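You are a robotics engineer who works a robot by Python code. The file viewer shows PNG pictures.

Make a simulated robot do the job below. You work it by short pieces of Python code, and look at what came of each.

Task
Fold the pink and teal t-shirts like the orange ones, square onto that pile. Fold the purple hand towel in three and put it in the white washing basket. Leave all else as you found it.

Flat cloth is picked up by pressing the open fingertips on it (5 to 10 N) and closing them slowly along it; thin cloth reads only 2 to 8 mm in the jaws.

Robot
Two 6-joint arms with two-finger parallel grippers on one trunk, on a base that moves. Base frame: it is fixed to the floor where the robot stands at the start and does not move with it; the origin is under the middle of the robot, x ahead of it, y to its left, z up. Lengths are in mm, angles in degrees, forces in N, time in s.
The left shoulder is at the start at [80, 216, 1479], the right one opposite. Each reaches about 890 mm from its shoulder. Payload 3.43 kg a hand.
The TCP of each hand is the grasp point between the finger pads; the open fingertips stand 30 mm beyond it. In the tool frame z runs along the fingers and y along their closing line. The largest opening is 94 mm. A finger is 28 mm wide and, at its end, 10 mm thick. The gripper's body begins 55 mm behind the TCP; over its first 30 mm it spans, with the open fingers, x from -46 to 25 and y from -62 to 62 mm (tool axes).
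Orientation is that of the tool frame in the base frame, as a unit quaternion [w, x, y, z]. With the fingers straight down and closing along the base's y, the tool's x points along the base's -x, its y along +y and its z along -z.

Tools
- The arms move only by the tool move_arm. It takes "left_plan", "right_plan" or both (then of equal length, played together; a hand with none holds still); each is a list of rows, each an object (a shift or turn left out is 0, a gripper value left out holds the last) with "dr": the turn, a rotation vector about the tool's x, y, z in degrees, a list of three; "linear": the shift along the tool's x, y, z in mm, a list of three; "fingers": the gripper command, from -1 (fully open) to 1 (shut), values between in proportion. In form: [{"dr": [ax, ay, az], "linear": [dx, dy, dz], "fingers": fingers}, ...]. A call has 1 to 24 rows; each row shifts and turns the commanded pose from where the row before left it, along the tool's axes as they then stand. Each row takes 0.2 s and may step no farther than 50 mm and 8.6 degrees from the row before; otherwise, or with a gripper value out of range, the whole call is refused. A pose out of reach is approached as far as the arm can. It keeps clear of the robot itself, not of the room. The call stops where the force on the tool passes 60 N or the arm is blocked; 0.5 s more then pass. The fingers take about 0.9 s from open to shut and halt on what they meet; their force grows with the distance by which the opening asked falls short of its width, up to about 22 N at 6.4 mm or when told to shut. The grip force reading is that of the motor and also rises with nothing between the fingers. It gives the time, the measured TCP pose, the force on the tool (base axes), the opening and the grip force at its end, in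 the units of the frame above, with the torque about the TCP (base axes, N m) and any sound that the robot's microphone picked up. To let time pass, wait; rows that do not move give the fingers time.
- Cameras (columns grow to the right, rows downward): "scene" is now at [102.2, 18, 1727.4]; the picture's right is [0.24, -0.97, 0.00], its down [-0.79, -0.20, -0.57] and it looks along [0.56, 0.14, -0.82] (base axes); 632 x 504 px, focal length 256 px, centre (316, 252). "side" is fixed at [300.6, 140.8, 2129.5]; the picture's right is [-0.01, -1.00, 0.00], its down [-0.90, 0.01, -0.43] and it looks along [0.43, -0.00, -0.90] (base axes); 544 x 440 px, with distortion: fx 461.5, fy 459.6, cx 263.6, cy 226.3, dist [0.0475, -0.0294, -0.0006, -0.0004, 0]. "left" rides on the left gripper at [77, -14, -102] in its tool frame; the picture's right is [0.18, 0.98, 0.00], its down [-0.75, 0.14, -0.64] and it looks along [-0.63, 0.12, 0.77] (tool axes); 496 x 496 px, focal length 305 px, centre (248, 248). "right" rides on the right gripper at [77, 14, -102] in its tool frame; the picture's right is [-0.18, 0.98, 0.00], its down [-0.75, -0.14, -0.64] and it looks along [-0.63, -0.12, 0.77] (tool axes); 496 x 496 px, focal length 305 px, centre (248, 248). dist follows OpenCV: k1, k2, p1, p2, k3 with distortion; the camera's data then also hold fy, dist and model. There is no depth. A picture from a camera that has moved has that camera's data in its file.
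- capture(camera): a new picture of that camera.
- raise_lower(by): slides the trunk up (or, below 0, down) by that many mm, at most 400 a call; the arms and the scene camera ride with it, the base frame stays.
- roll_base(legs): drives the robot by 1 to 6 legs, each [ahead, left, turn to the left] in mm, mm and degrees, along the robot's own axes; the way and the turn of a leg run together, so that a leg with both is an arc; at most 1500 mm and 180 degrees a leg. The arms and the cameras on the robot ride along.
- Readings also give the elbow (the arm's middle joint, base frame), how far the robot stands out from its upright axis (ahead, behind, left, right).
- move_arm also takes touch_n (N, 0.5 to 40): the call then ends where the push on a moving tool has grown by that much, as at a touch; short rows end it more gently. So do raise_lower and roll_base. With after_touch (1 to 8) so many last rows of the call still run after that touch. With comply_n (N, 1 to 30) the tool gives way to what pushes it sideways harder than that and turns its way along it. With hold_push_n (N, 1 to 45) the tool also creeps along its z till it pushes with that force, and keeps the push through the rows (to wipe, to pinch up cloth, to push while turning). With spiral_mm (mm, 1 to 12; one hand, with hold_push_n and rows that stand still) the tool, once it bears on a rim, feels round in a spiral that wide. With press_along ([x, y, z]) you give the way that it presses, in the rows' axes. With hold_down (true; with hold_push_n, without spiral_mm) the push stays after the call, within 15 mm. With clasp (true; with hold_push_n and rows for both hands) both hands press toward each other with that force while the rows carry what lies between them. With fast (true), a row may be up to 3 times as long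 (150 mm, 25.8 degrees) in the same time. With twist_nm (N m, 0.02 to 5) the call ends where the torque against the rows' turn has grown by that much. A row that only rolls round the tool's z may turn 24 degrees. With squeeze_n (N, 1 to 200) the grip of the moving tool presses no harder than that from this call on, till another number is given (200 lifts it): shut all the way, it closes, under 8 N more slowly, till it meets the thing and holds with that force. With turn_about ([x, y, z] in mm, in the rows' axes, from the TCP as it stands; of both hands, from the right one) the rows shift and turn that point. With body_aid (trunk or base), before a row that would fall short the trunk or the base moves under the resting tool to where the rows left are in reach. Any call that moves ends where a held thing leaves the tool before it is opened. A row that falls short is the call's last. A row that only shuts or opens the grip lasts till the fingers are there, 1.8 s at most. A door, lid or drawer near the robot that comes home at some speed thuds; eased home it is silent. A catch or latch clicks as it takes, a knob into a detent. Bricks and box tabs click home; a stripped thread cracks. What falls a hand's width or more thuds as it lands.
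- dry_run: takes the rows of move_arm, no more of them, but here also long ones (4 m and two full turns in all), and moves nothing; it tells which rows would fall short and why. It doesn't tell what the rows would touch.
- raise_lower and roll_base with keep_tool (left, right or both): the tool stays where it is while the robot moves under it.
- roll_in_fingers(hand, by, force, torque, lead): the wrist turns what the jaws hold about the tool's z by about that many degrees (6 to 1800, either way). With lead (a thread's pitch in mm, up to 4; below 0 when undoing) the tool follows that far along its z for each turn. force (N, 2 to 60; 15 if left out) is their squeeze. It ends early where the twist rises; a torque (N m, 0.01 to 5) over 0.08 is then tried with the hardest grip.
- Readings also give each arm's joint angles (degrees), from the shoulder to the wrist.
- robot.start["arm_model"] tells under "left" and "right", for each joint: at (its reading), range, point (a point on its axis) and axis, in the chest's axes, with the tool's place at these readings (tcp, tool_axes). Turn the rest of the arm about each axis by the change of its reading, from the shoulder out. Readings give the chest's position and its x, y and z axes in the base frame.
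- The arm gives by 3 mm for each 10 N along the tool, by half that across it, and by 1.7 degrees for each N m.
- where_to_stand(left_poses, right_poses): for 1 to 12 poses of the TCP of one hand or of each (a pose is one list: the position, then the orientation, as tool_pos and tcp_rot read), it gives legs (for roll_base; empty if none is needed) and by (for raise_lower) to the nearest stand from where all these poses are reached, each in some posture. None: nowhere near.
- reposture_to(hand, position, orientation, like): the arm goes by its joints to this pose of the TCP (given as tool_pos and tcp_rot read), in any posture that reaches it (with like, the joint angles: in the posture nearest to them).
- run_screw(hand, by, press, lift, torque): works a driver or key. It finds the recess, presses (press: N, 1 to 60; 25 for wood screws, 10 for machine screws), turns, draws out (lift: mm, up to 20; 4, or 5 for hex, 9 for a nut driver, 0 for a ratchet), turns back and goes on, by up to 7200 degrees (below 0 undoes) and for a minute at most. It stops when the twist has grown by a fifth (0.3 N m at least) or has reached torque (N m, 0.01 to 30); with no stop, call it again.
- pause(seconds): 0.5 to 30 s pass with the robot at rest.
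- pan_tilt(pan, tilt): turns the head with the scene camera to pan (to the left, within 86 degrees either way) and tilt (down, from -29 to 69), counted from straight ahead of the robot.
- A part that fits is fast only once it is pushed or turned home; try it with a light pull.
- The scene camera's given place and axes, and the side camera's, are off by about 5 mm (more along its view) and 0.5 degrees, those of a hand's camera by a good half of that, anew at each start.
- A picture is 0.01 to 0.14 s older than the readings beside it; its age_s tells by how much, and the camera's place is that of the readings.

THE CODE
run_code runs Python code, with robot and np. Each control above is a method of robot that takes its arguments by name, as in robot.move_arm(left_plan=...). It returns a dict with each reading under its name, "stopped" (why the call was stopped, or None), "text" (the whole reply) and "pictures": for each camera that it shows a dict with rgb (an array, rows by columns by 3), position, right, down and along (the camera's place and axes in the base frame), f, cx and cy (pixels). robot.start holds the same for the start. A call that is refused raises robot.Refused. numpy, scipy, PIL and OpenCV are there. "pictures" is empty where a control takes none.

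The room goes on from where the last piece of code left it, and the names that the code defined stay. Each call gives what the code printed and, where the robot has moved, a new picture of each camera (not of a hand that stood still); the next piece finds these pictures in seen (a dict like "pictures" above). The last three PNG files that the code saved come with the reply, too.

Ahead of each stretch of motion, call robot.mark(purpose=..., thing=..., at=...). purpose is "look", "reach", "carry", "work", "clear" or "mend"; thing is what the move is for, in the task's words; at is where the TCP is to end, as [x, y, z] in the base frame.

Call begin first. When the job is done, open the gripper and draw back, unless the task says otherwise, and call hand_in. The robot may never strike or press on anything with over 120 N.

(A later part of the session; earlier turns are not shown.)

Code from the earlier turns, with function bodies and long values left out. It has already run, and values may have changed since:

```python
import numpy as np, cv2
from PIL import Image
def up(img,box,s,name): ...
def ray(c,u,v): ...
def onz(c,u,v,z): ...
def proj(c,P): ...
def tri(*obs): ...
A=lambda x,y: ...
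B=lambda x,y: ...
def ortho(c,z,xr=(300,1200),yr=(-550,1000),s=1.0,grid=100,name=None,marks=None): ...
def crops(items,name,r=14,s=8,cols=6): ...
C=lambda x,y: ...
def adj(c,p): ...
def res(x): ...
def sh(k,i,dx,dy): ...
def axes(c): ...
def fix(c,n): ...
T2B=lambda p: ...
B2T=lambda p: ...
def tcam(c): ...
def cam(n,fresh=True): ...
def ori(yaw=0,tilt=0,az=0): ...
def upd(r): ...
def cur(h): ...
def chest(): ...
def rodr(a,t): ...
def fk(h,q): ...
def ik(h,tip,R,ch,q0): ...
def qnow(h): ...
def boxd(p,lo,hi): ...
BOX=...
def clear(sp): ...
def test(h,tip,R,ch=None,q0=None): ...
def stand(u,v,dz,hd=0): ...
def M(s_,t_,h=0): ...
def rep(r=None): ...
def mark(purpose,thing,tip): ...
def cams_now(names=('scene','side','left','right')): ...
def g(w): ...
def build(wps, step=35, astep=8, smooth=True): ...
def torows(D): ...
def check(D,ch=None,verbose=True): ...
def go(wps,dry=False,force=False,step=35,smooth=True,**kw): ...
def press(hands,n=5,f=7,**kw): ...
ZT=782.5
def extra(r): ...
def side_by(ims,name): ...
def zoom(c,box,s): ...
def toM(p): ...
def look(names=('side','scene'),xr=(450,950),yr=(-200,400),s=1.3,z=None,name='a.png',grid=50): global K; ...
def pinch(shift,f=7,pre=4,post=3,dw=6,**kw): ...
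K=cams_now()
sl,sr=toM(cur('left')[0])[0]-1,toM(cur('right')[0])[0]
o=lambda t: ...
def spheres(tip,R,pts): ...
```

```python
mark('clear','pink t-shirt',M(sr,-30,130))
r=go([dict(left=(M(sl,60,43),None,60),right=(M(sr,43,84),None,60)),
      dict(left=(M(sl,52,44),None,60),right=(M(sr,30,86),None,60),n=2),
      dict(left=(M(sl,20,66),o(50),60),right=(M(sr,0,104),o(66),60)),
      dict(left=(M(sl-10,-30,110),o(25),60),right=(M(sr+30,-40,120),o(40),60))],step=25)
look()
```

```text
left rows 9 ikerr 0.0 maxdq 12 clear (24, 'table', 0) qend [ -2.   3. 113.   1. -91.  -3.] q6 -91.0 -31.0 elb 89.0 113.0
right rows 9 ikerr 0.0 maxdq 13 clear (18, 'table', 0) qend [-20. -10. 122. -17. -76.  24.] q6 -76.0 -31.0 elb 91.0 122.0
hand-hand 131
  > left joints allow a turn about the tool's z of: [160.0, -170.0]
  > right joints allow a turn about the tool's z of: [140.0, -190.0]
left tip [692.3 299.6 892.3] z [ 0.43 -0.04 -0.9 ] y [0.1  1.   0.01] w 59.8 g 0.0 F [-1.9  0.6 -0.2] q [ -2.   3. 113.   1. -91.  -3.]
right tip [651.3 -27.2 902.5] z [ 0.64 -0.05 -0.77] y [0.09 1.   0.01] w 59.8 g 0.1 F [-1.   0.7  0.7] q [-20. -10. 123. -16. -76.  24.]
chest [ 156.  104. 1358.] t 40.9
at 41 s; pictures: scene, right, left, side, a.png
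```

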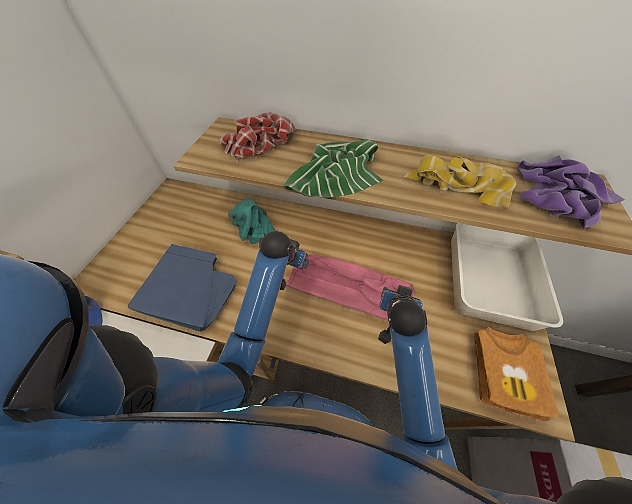

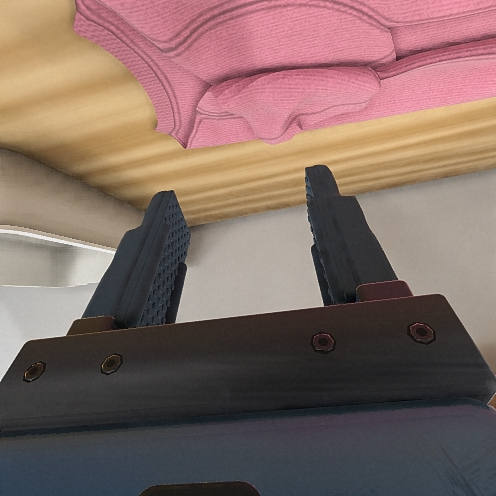

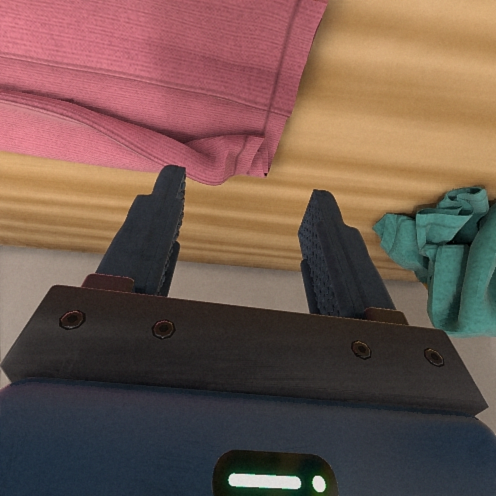

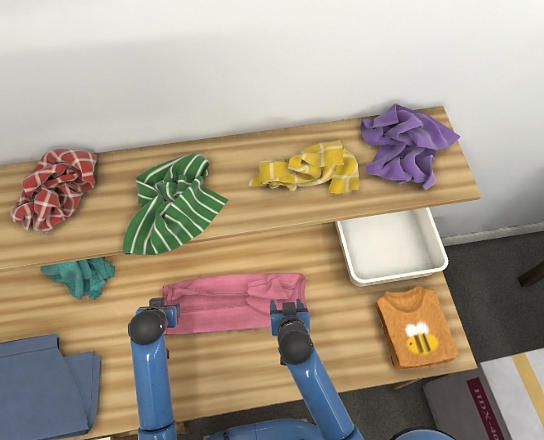

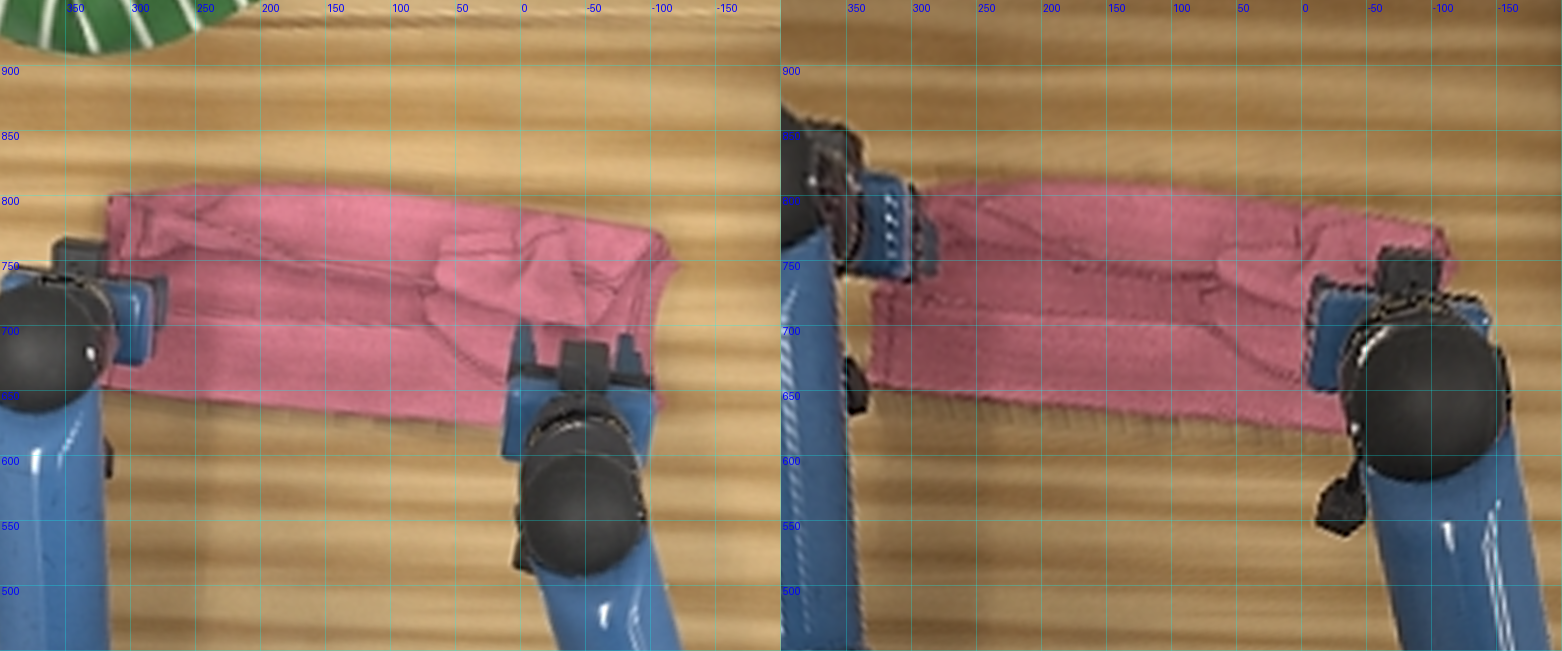

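```python
zoom(K['right'],(60,0,496,180),3.5).save('a.png')
zoom(K['left'],(0,0,340,210),4).save('b.png')
zoom(K['side'],(150,260,330,345),8).save('c.png')
```

```text
at 41 s; pictures: a.png, b.png, c.png
```

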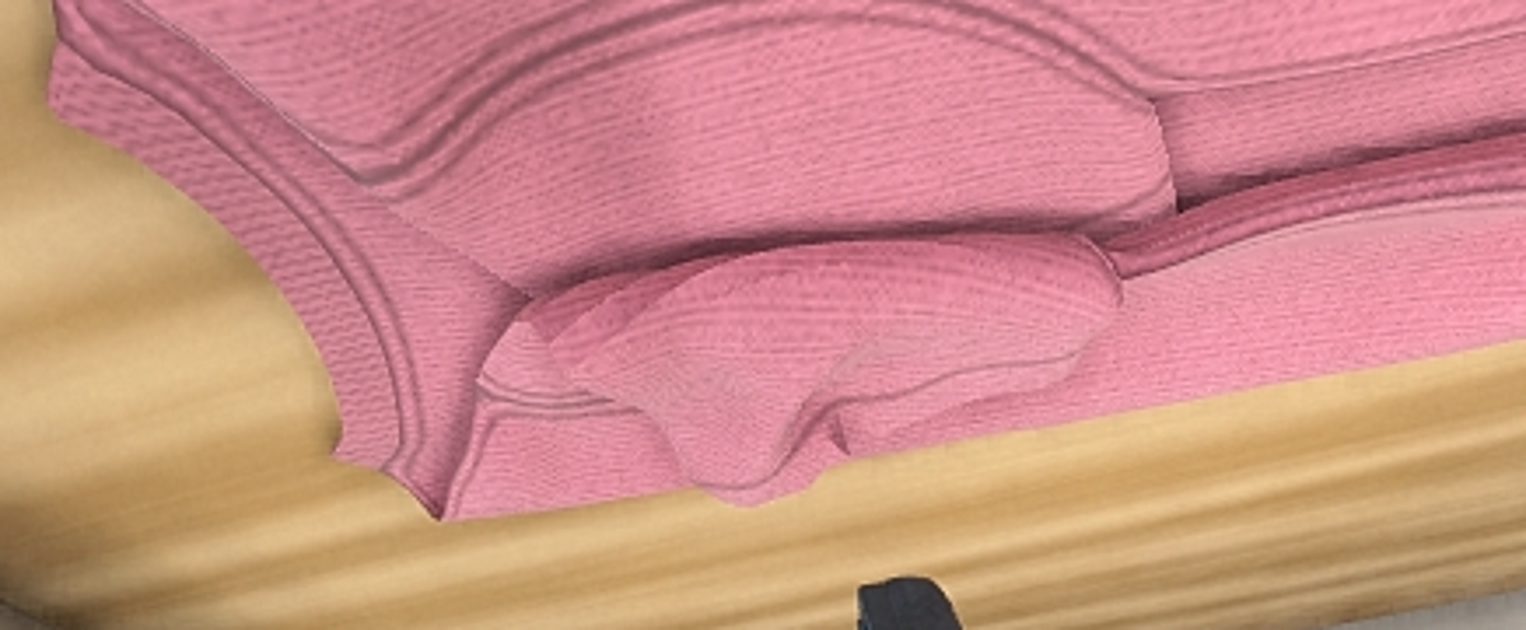

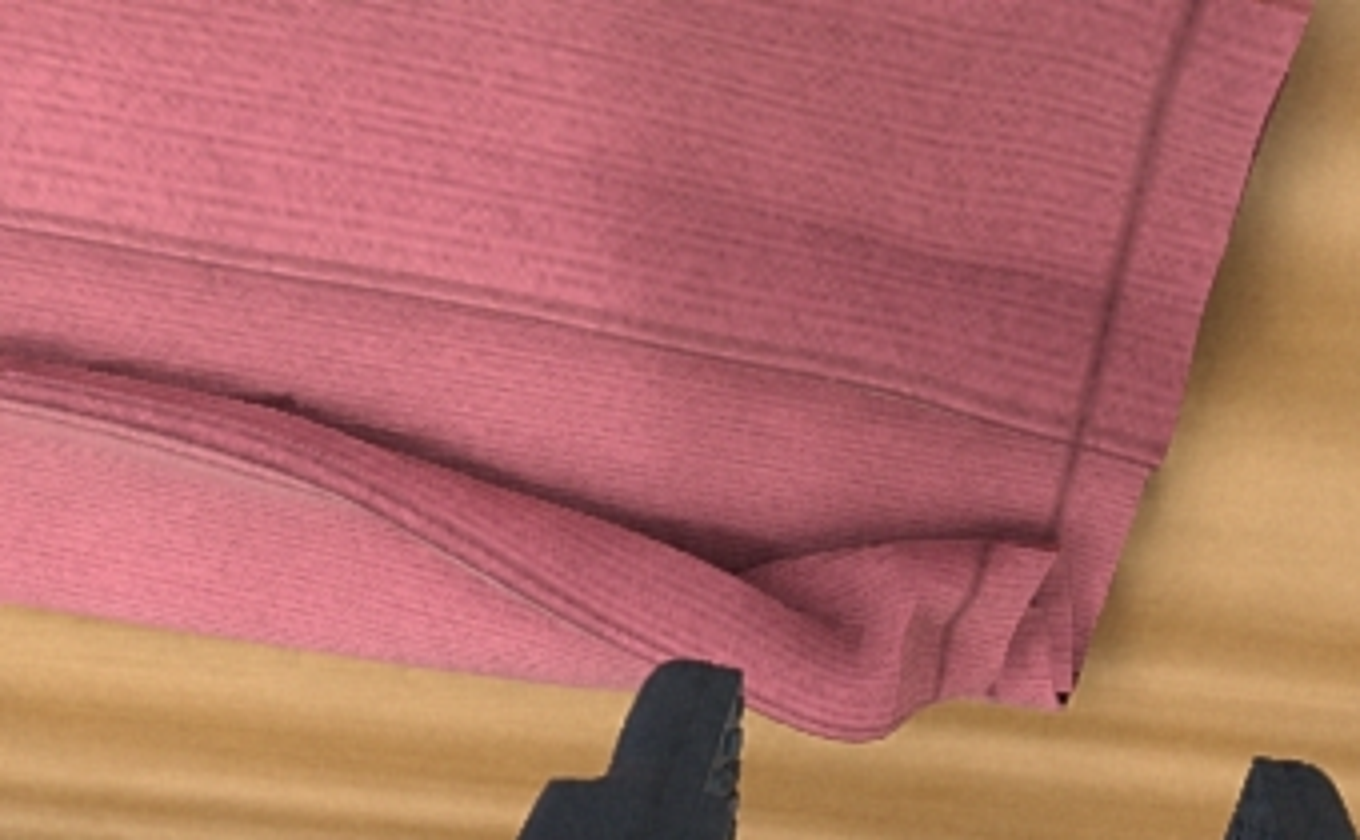

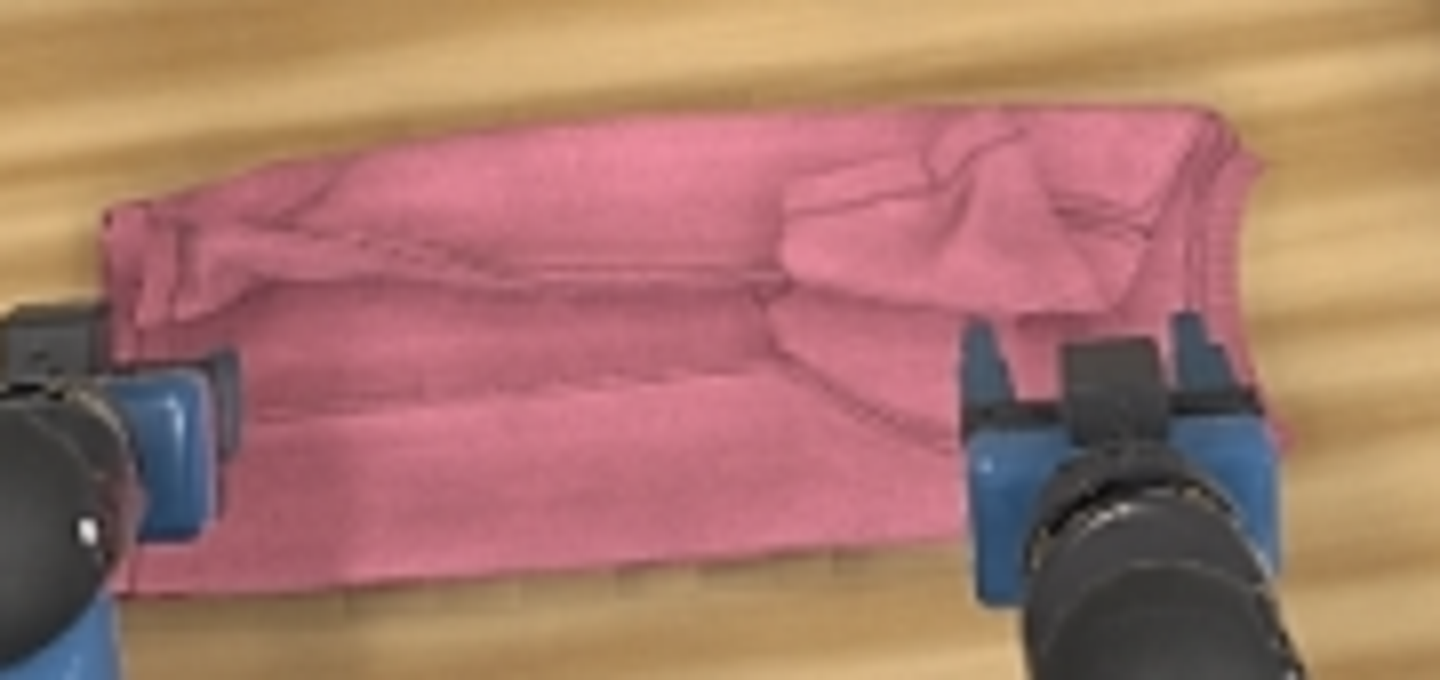

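```python
Rz=lambda x,y:(K['right'],60+(x+.5)/3.5-.5,(y+.5)/3.5-.5)
Lz=lambda x,y:(K['left'],(x+.5)/4-.5,(y+.5)/4-.5)
Sz=lambda x,y:(K['side'],150+(x+.5)/8-.5,260+(y+.5)/8-.5)
print('tip',tri(Rz(750,505),Sz(985,120)))
print('cuff low',tri(Rz(1075,365),Sz(790,180)))
print('bulge armpit',tri(Rz(1120,280),Sz(780,255)))
print('shoulder corner',tri(Rz(440,520),Sz(1215,110)))
print('hem corner',tri(Lz(1062,702),Sz(106,212)))
print('hem bulge',tri(Lz(1058,548),Sz(135,325)))
print('hem ridge',tri(Lz(860,740),Sz(215,225)))
ortho(K['left'],ZT+15,xr=(700,860),yr=(170,350),s=4,grid=20,name='a.png')
ortho(K['side'],ZT+15,xr=(700,860),yr=(170,350),s=4,grid=20,name='b.png')
side_by([Image.open('a.png'),Image.open('b.png')],'a.png')
side_by([ortho(K[n],ZT+25,xr=(660,820),yr=(-110,90),s=3.6,grid=20) for n in('right','side')],'b.png')
```

```text
tip (array([770.9, -18. , 811.3]), [0.2, 0.2])
cuff low (array([761.6,  61. , 801.2]), [3.1, 3.1])
bulge armpit (array([733.6,  67.7, 801.1]), [1.7, 1.7])
shoulder corner (array([ 766.3, -104.8,  796.5]), [1.8, 1.8])
hem corner (array([795.7, 314.6, 792.3]), [0.7, 0.7])
hem bulge (array([751.1, 308. , 789.1]), [1.1, 1.1])
hem ridge (array([772.7, 270.9, 825.3]), [1.4, 1.4])
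at 41 s; pictures: a.png, b.png
```

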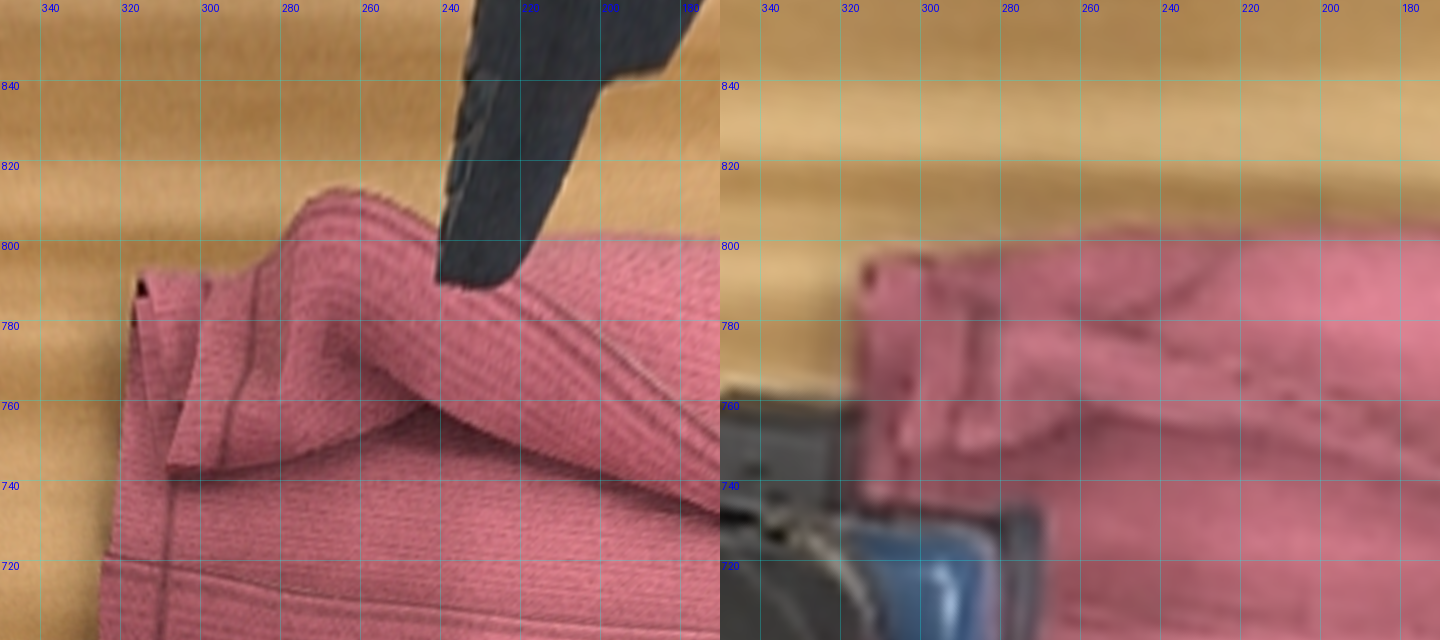

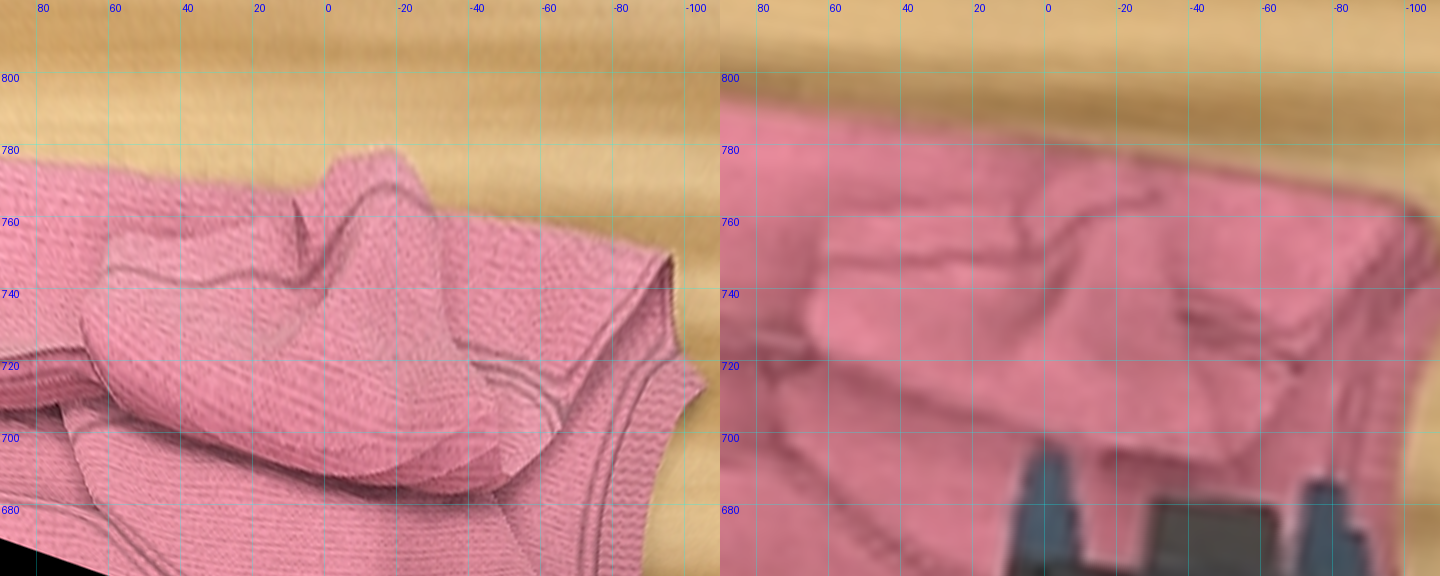

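```python
P=lambda u,v,h=0:np.array([u,v,ZT+h],float)
mark('mend','pink t-shirt',P(772,283,15))
r=go([dict(left=(P(765,283,62),ori(-75,9),44),right=(P(760,-12,60),ori(68,9),44)),
      dict(left=(P(773,283,42),ori(-95),42),right=(P(769,-12,40),ori(85),42)),
      dict(left=(P(773,283,15),ori(-95),42),right=(P(769,-12,16),ori(85),42),n=2)])
K=cams_now()
side_by([zoom(K['left'],(130,90,370,300),3),zoom(K['right'],(130,90,370,300),3)],'b.png')
```

```text
left rows 15 ikerr 0.0 maxdq 7 clear (-9, 'green', 11) qend [ -4.  32.  58.   0. -90. -91.] q6 -95.0 -90.0 elb 58.0 113.0
right rows 15 ikerr 0.0 maxdq 10 clear (4, 'shelf', 12) qend [-10.  32.  58.   0. -90. -74.] q6 -95.0 -76.0 elb 58.0 122.0
hand-hand 164
Traceback (most recent call last):
  File "code23", line 4, in <module>
    r=go([dict(left=(P(765,283,62),ori(-75,9),44),right=(P(760,-12,60),ori(68,9),44)),
  File "code9", line 56, in go
    if not(ok or force): raise RuntimeError('check failed')
                         ^^^^^^^^^^^^^^^^^^^^^^^^^^^^^^^^^^
RuntimeError: check failed
at 41 s; pictures: none, as the robot has not moved
```

```python
BOX['green']=([758,150,1120],[800,345,1150])
r=go([dict(left=(P(758,283,52),ori(-75,12),44),right=(P(752,-12,52),ori(68,12),44)),
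      dict(left=(P(773,283,33),ori(-95,3),42),right=(P(768,-12,35),ori(85,3),42)),
      dict(left=(P(773,283,15),ori(-95),42),right=(P(769,-12,16),ori(85),42),n=2)])
K=cams_now()
side_by([zoom(K['left'],(130,90,370,300),3),zoom(K['right'],(130,90,370,300),3)],'b.png')
```

```text
left rows 15 ikerr 0.0 maxdq 7 clear (15, 'shelf', 13) qend [ -4.  32.  58.   0. -90. -91.] q6 -92.0 -90.0 elb 58.0 113.0
right rows 15 ikerr 0.0 maxdq 10 clear (15, 'shelf', 13) qend [-10.  32.  58.   0. -90. -74.] q6 -92.0 -76.0 elb 58.0 122.0
hand-hand 162
  > left joints allow a turn about the tool's z of: [80.0, -260.0]
  > right joints allow a turn about the tool's z of: [240.0, -90.0]
left tip [774.2 282.8 797.7] z [-0. -0. -1.] y [ 1.   -0.09 -0.  ] w 42.7 g 0.2 F [-3.5  0.8  0.5] q [ -4.  32.  58.   0. -90. -91.]
right tip [770.1 -12.8 799. ] z [-0. -0. -1.] y [-1.    0.09  0.  ] w 43.8 g 0.0 F [ 0.2 -1.4  2.2] q [-10.  32.  58.  -0. -90. -74.]
chest [ 156.  104. 1358.] t 44.5
at 45 s; pictures: scene, right, left, side, b.png
```

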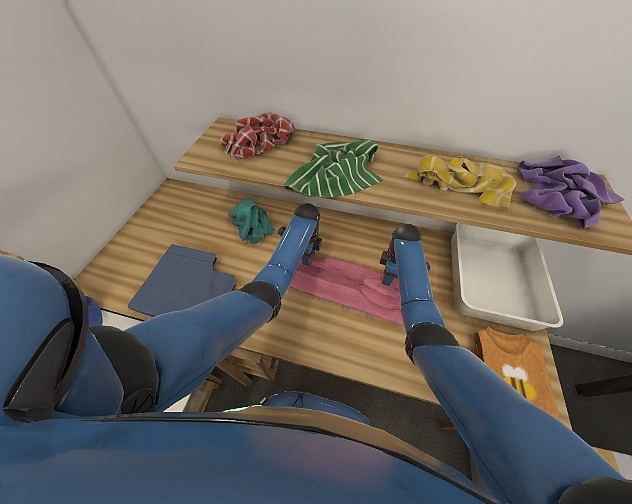

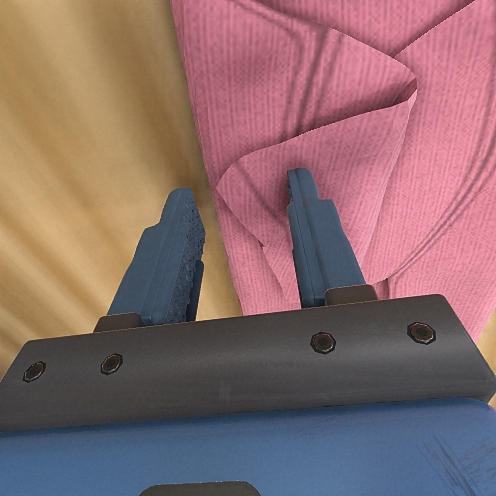

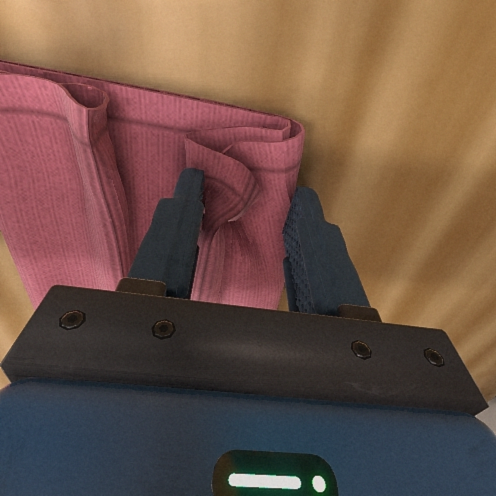

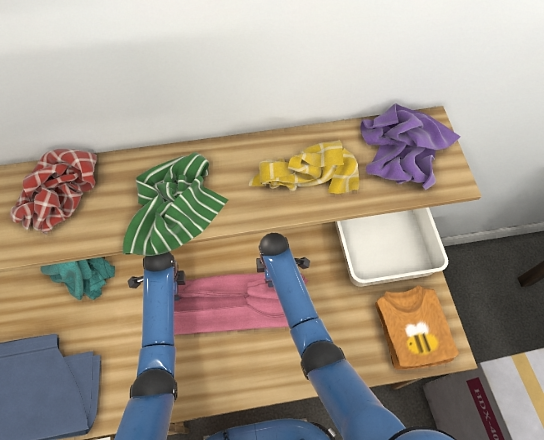

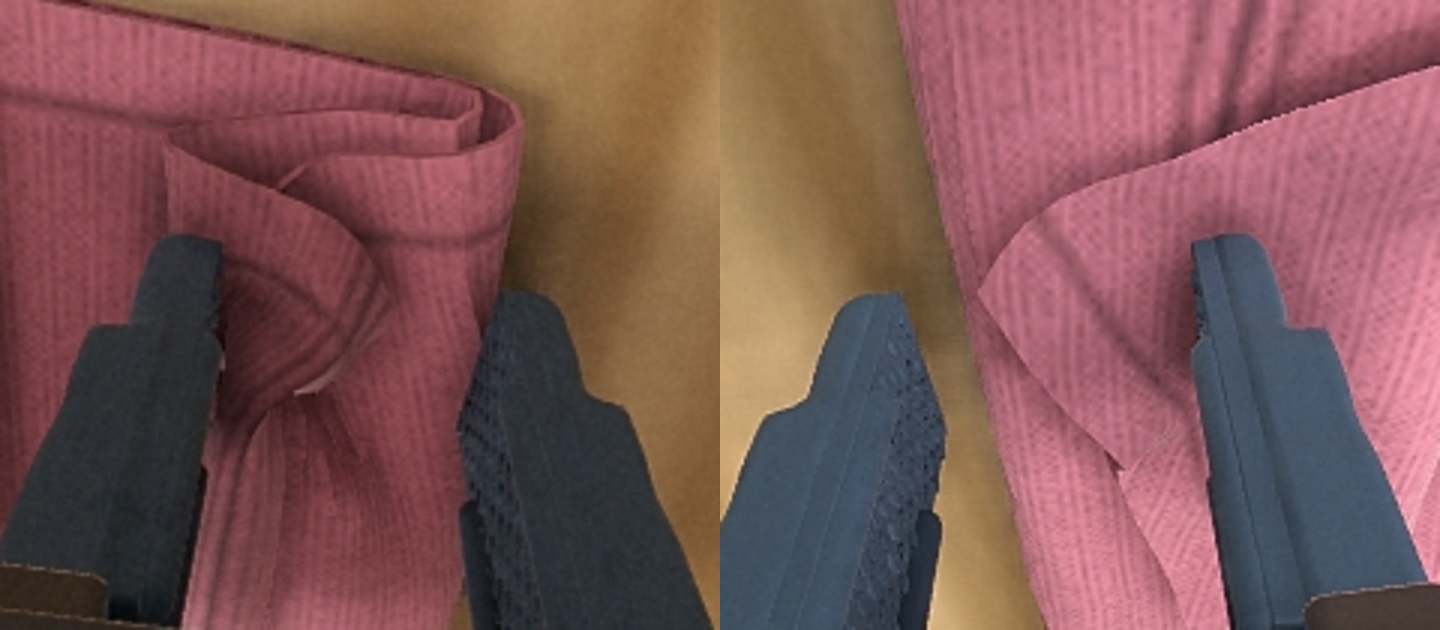

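```python
pl,pr=cur('left')[0],cur('right')[0]
r=go([dict(left=(pl+[-9,0.8,1.5],None,22),right=(pr+[-9,.8,0],None,22),n=2),dict(left=(pl+[-17,1.5,1.5],None,0),right=(pr+[-17,1.5,0],None,0),n=2),dict(left=(None,None,0),right=(None,None,0),n=2)],smooth=False)
K=cams_now()
side_by([zoom(K['left'],(130,90,370,300),3),zoom(K['right'],(130,90,370,300),3)],'b.png')
```

```text
left rows 6 ikerr 0.0 maxdq 2 clear (29, 'shelf', 1) qend [ -4.  29.  64.   0. -92. -91.] q6 -92.0 -90.0 elb 58.0 64.0
right rows 6 ikerr 0.0 maxdq 2 clear (29, 'shelf', 0) qend [-11.  29.  63.  -0. -92. -74.] q6 -92.0 -90.0 elb 58.0 63.0
hand-hand 200
  > left_mean force: [-0.5, -0.18, 0.54]
  > right_mean force: [0.51, 0.09, 1.93]
  > left joints allow a turn about the tool's z of: [80.0, -260.0]
  > right joints allow a turn about the tool's z of: [240.0, -90.0]
left tip [756.8 284.4 798.6] z [-0. -0. -1.] y [ 1.   -0.09 -0.  ] w 3.1 g 22.4 F [-0.5 -0.   0.5] q [ -4.  28.  64.   0. -92. -91.]
right tip [753.  -10.8 799.2] z [-0. -0. -1.] y [-1.    0.09  0.  ] w 3.1 g 7.1 F [0.4 0.2 1.7] q [-11.  29.  64.  -0. -92. -74.]
chest [ 156.  104. 1358.] t 45.8
at 46 s; pictures: scene, right, left, side, b.png
```

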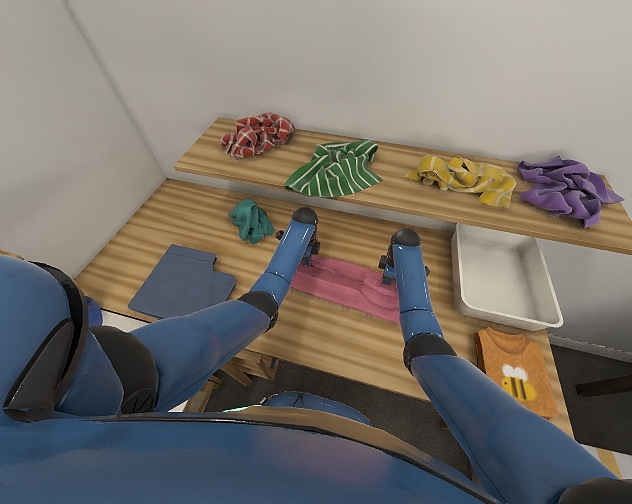

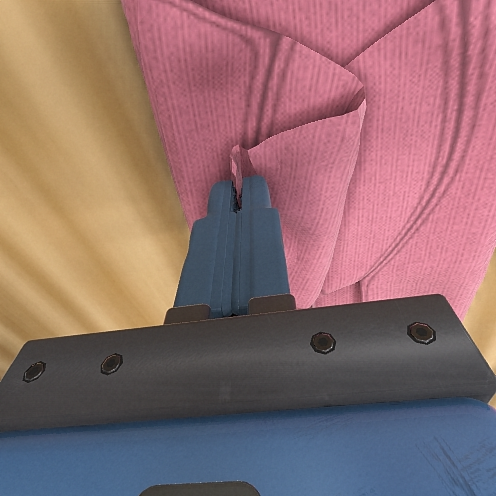

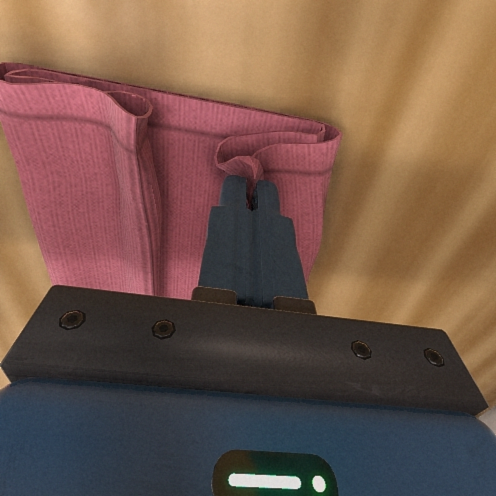

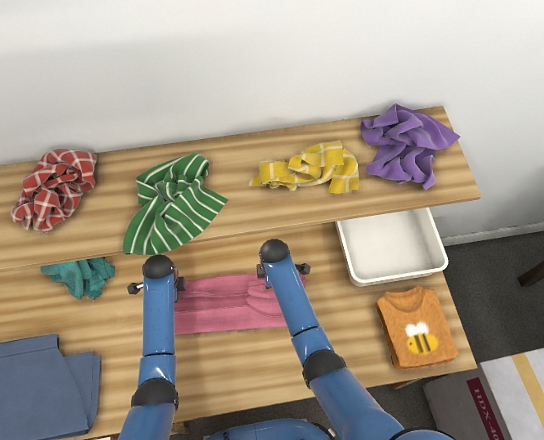

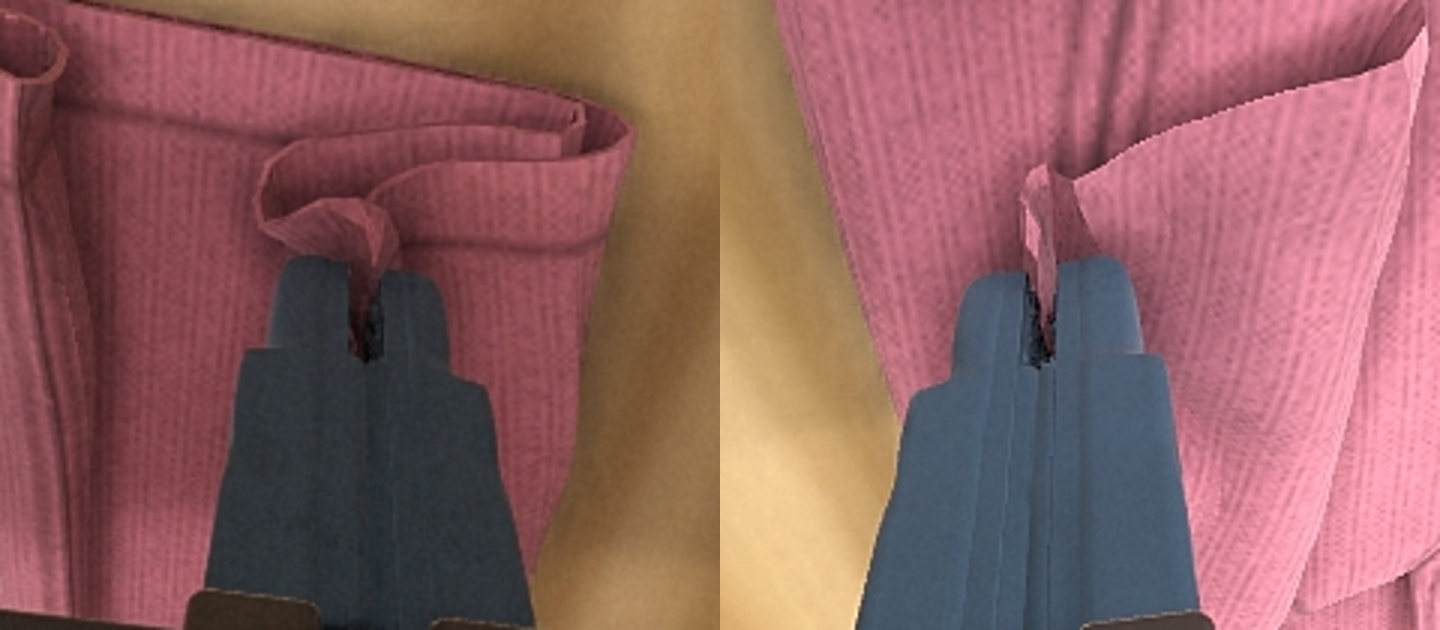

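```python
oL=lambda t:ori(-95,t,-5);oR=lambda t:ori(85,t,-5)
mark('mend','pink t-shirt',P(770,286,18))
r=go([dict(left=(P(775,285,48),oL(14)),right=(P(738,-10,50),oR(6))),
      dict(left=(P(816,284,62),oL(27)),right=(P(708,-8,68),oR(12))),
      dict(left=(P(792,287,48),oL(24)),right=(P(676,-5,52),oR(17))),
      dict(left=(P(768,289,22),oL(20)),right=(P(660,-4,27),oR(20)))],step=18)
look()
```

```text
left rows 10 ikerr 0.0 maxdq 7 clear (24, 'green', 2) qend [ -3.  16.  82.   1. -78. -92.] q6 -92.0 -74.0 elb 64.0 83.0
right rows 10 ikerr 0.0 maxdq 6 clear (26, 'shelf', 1) qend [-18.   1. 102.  -8. -84. -67.] q6 -97.0 -84.0 elb 63.0 102.0
hand-hand 199
  > left joints allow a turn about the tool's z of: [80.0, -260.0]
  > right joints allow a turn about the tool's z of: [240.0, -100.0]
left tip [767.3 288.6 805.1] z [ 0.34 -0.03 -0.94] y [ 0.94 -0.08  0.34] w 3.1 g 22.1 F [-1.4  1.2  1.7] q [ -4.  16.  82.   0. -78. -92.]
right tip [660.5  -4.3 808.5] z [ 0.34 -0.03 -0.94] y [-0.94  0.08 -0.34] w 3.1 g 7.1 F [0.4 0.2 0.9] q [-18.   1. 102.  -8. -84. -67.]
chest [ 156.  104. 1358.] t 48.4
at 49 s; pictures: scene, right, left, side, a.png
```

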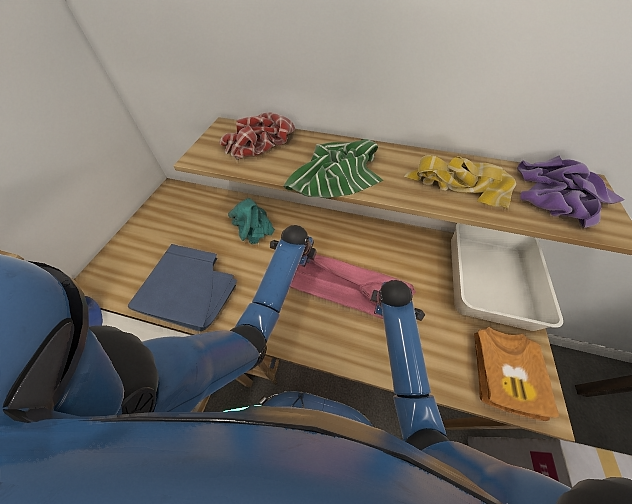

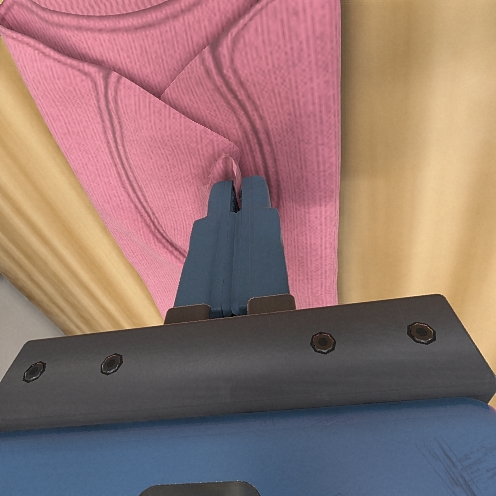

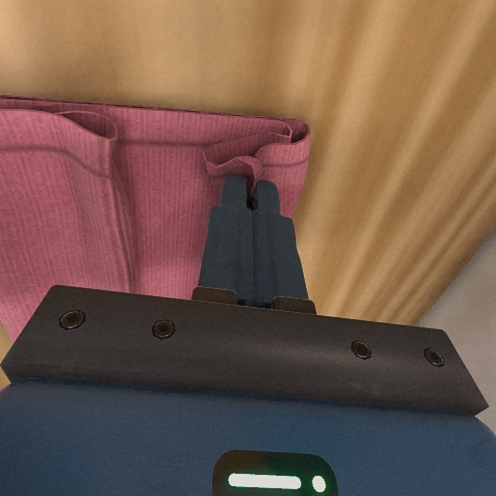

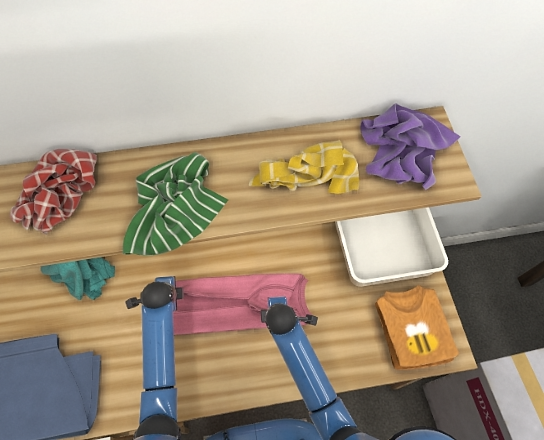

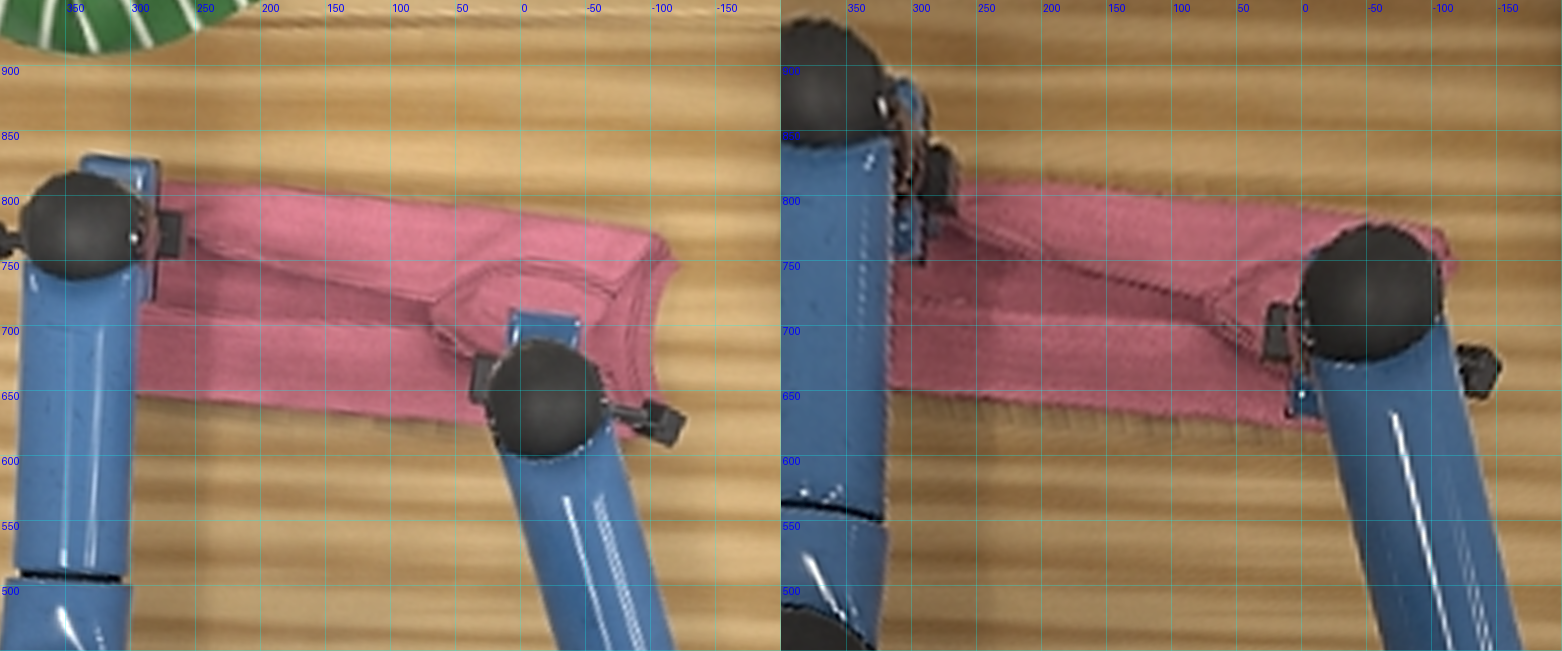

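```python
mark('clear','pink t-shirt',P(720,270,70))
r=go([dict(left=(P(756,292,24),oL(24),0),right=(P(655,-4,26),oR(22),0)),
      dict(left=(P(753,292,23),None,30),right=(P(652,-4,26),None,30)),
      dict(left=(P(742,293,24),None,34),right=(P(640,-3,30),None,34),n=2),
      dict(left=(P(715,285,75),ori(-75,14),50),right=(P(630,-10,80),ori(65,12),50))],step=22)
look()
```

```text
left rows 7 ikerr 0.0 maxdq 8 clear (58, 'green', 7) qend [ -5.  12.  97.  -1. -96. -70.] q6 -96.0 -75.0 elb 82.0 97.0
right rows 7 ikerr 0.0 maxdq 7 clear (76, 'table', 1) qend [ -16.    3.  111.   -3. -102.  -50.] q6 -102.0 -82.0 elb 101.0 111.0
hand-hand 188
  > left joints allow a turn about the tool's z of: [100.0, -240.0]
  > right joints allow a turn about the tool's z of: [220.0, -120.0]
left tip [716.5 285.2 857.9] z [ 0.24  0.   -0.97] y [0.94 0.26 0.23] w 49.3 g 0.0 F [-3.2  0.5  0.4] q [ -5.  13.  97.  -1. -96. -71.]
right tip [629.1  -9.7 862.6] z [ 0.21 -0.   -0.98] y [-0.89  0.42 -0.19] w 50.4 g 0.1 F [ 0.6 -0.1  0.3] q [ -16.    2.  111.   -4. -102.  -50.]
chest [ 156.  105. 1358.] t 50.6
at 51 s; pictures: scene, right, left, side, a.png
```

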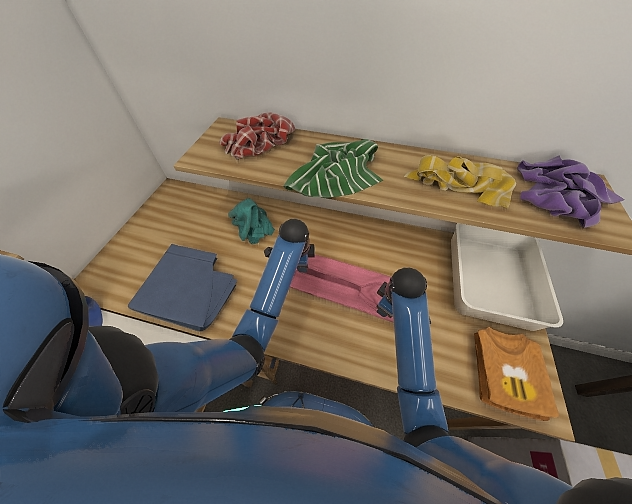

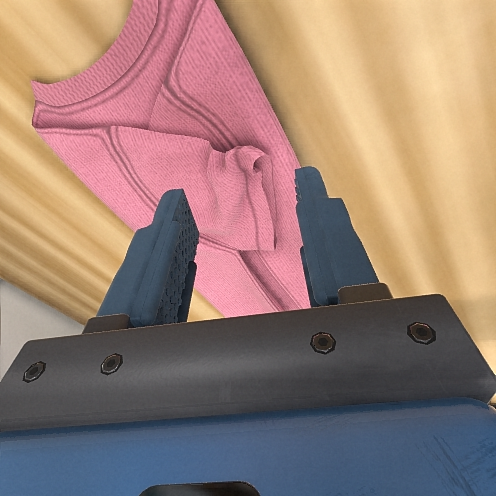

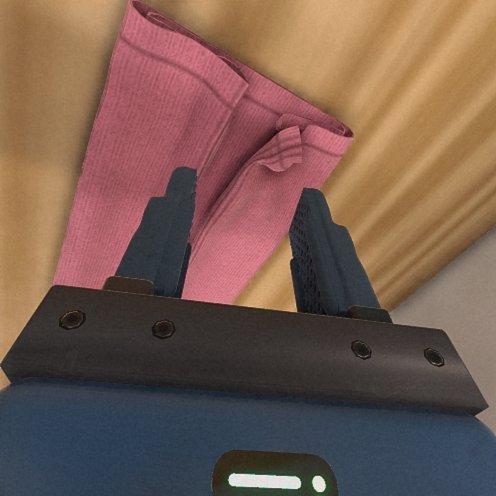

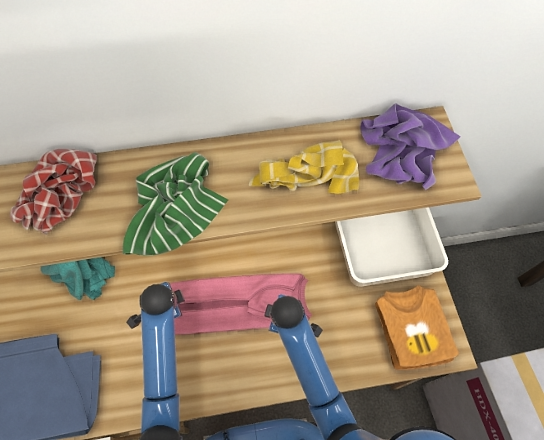

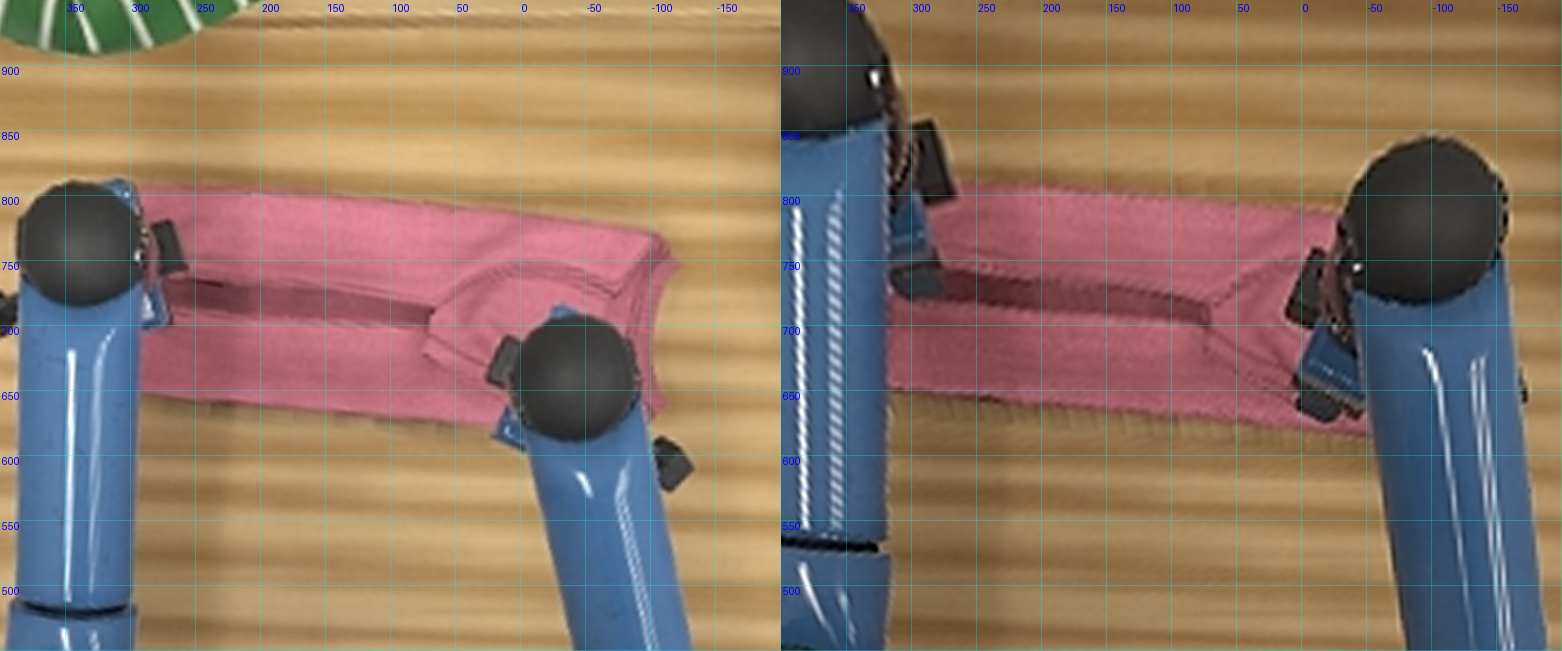

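```python
print([onz(K['left'],*p,ZT+6).round(1) for p in[(131,0),(355,136)]],[onz(K['right'],*p,ZT+4).round(1) for p in[(32,82),(32,126)]])
HC=np.array([729.,322.]);aa=np.array([-.09,-.996]);aa/=np.linalg.norm(aa);bb=np.array([-aa[1],aa[0]])
mark('reach','pink t-shirt',M(55,0,5))
r=go([dict(left=(M(55,0,40),ori(-92,2),88),right=(M(365,0,42),ori(80,2),88)),dict(left=(M(55,0,9),ori(-95),88),right=(M(365,0,10),ori(85),88),n=2)])
r=press(['left','right'],n=5,f=5)
```

```text
[array([649.2, 331. , 788.5]), array([805.2, 318. , 788.5])] [array([ 746.9, -121.4,  786.5]), array([ 780.5, -106.5,  786.5])]
left rows 5 ikerr 0.0 maxdq 6 clear (27, 'green', 3) qend [ -7.  23.  72.   0. -95. -89.] q6 -99.0 -95.0 elb 72.0 97.0
right rows 5 ikerr 0.0 maxdq 9 clear (58, 'shelf', 3) qend [ -8.  18.  80.   0. -97. -76.] q6 -102.0 -97.0 elb 80.0 111.0
hand-hand 188
  > left joints allow a turn about the tool's z of: [80.0, -260.0]
  > right joints allow a turn about the tool's z of: [240.0, -90.0]
left tip [723.2 267.7 790.9] z [-0. -0. -1.] y [ 1.   -0.08 -0.  ] w 87.5 g 0.1 F [-1.2  0.8  2.2] q [ -6.  22.  72.   0. -95. -89.]
right tip [696.5 -41.3 792.5] z [-0.  0. -1.] y [-1.    0.09  0.  ] w 88.2 g 0.2 F [ 0.9 -0.4  0.6] q [ -8.  18.  80.   0. -97. -76.]
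chest [ 156.  104. 1358.] t 52.1
  > left_mean force: [-1.44, 0.15, 2.07]
  > right_mean force: [-0.17, 0.15, 0.96]
left tip [723.1 267.4 787.7] z [-0. -0. -1.] y [ 1.   -0.08 -0.  ] w 87.5 g 0.0 F [-1.2 -0.   2.6] q [ -6.  22.  72.   0. -94. -89.]
right tip [696.8 -41.3 787.2] z [-0.  0. -1.] y [-1.    0.09  0.  ] w 88.5 g 0.1 F [-0.4  0.2  1.2] q [ -8.  18.  79.   0. -96. -76.]
chest [ 156.  104. 1358.] t 53.5
at 54 s; pictures: scene, right, left, side
```

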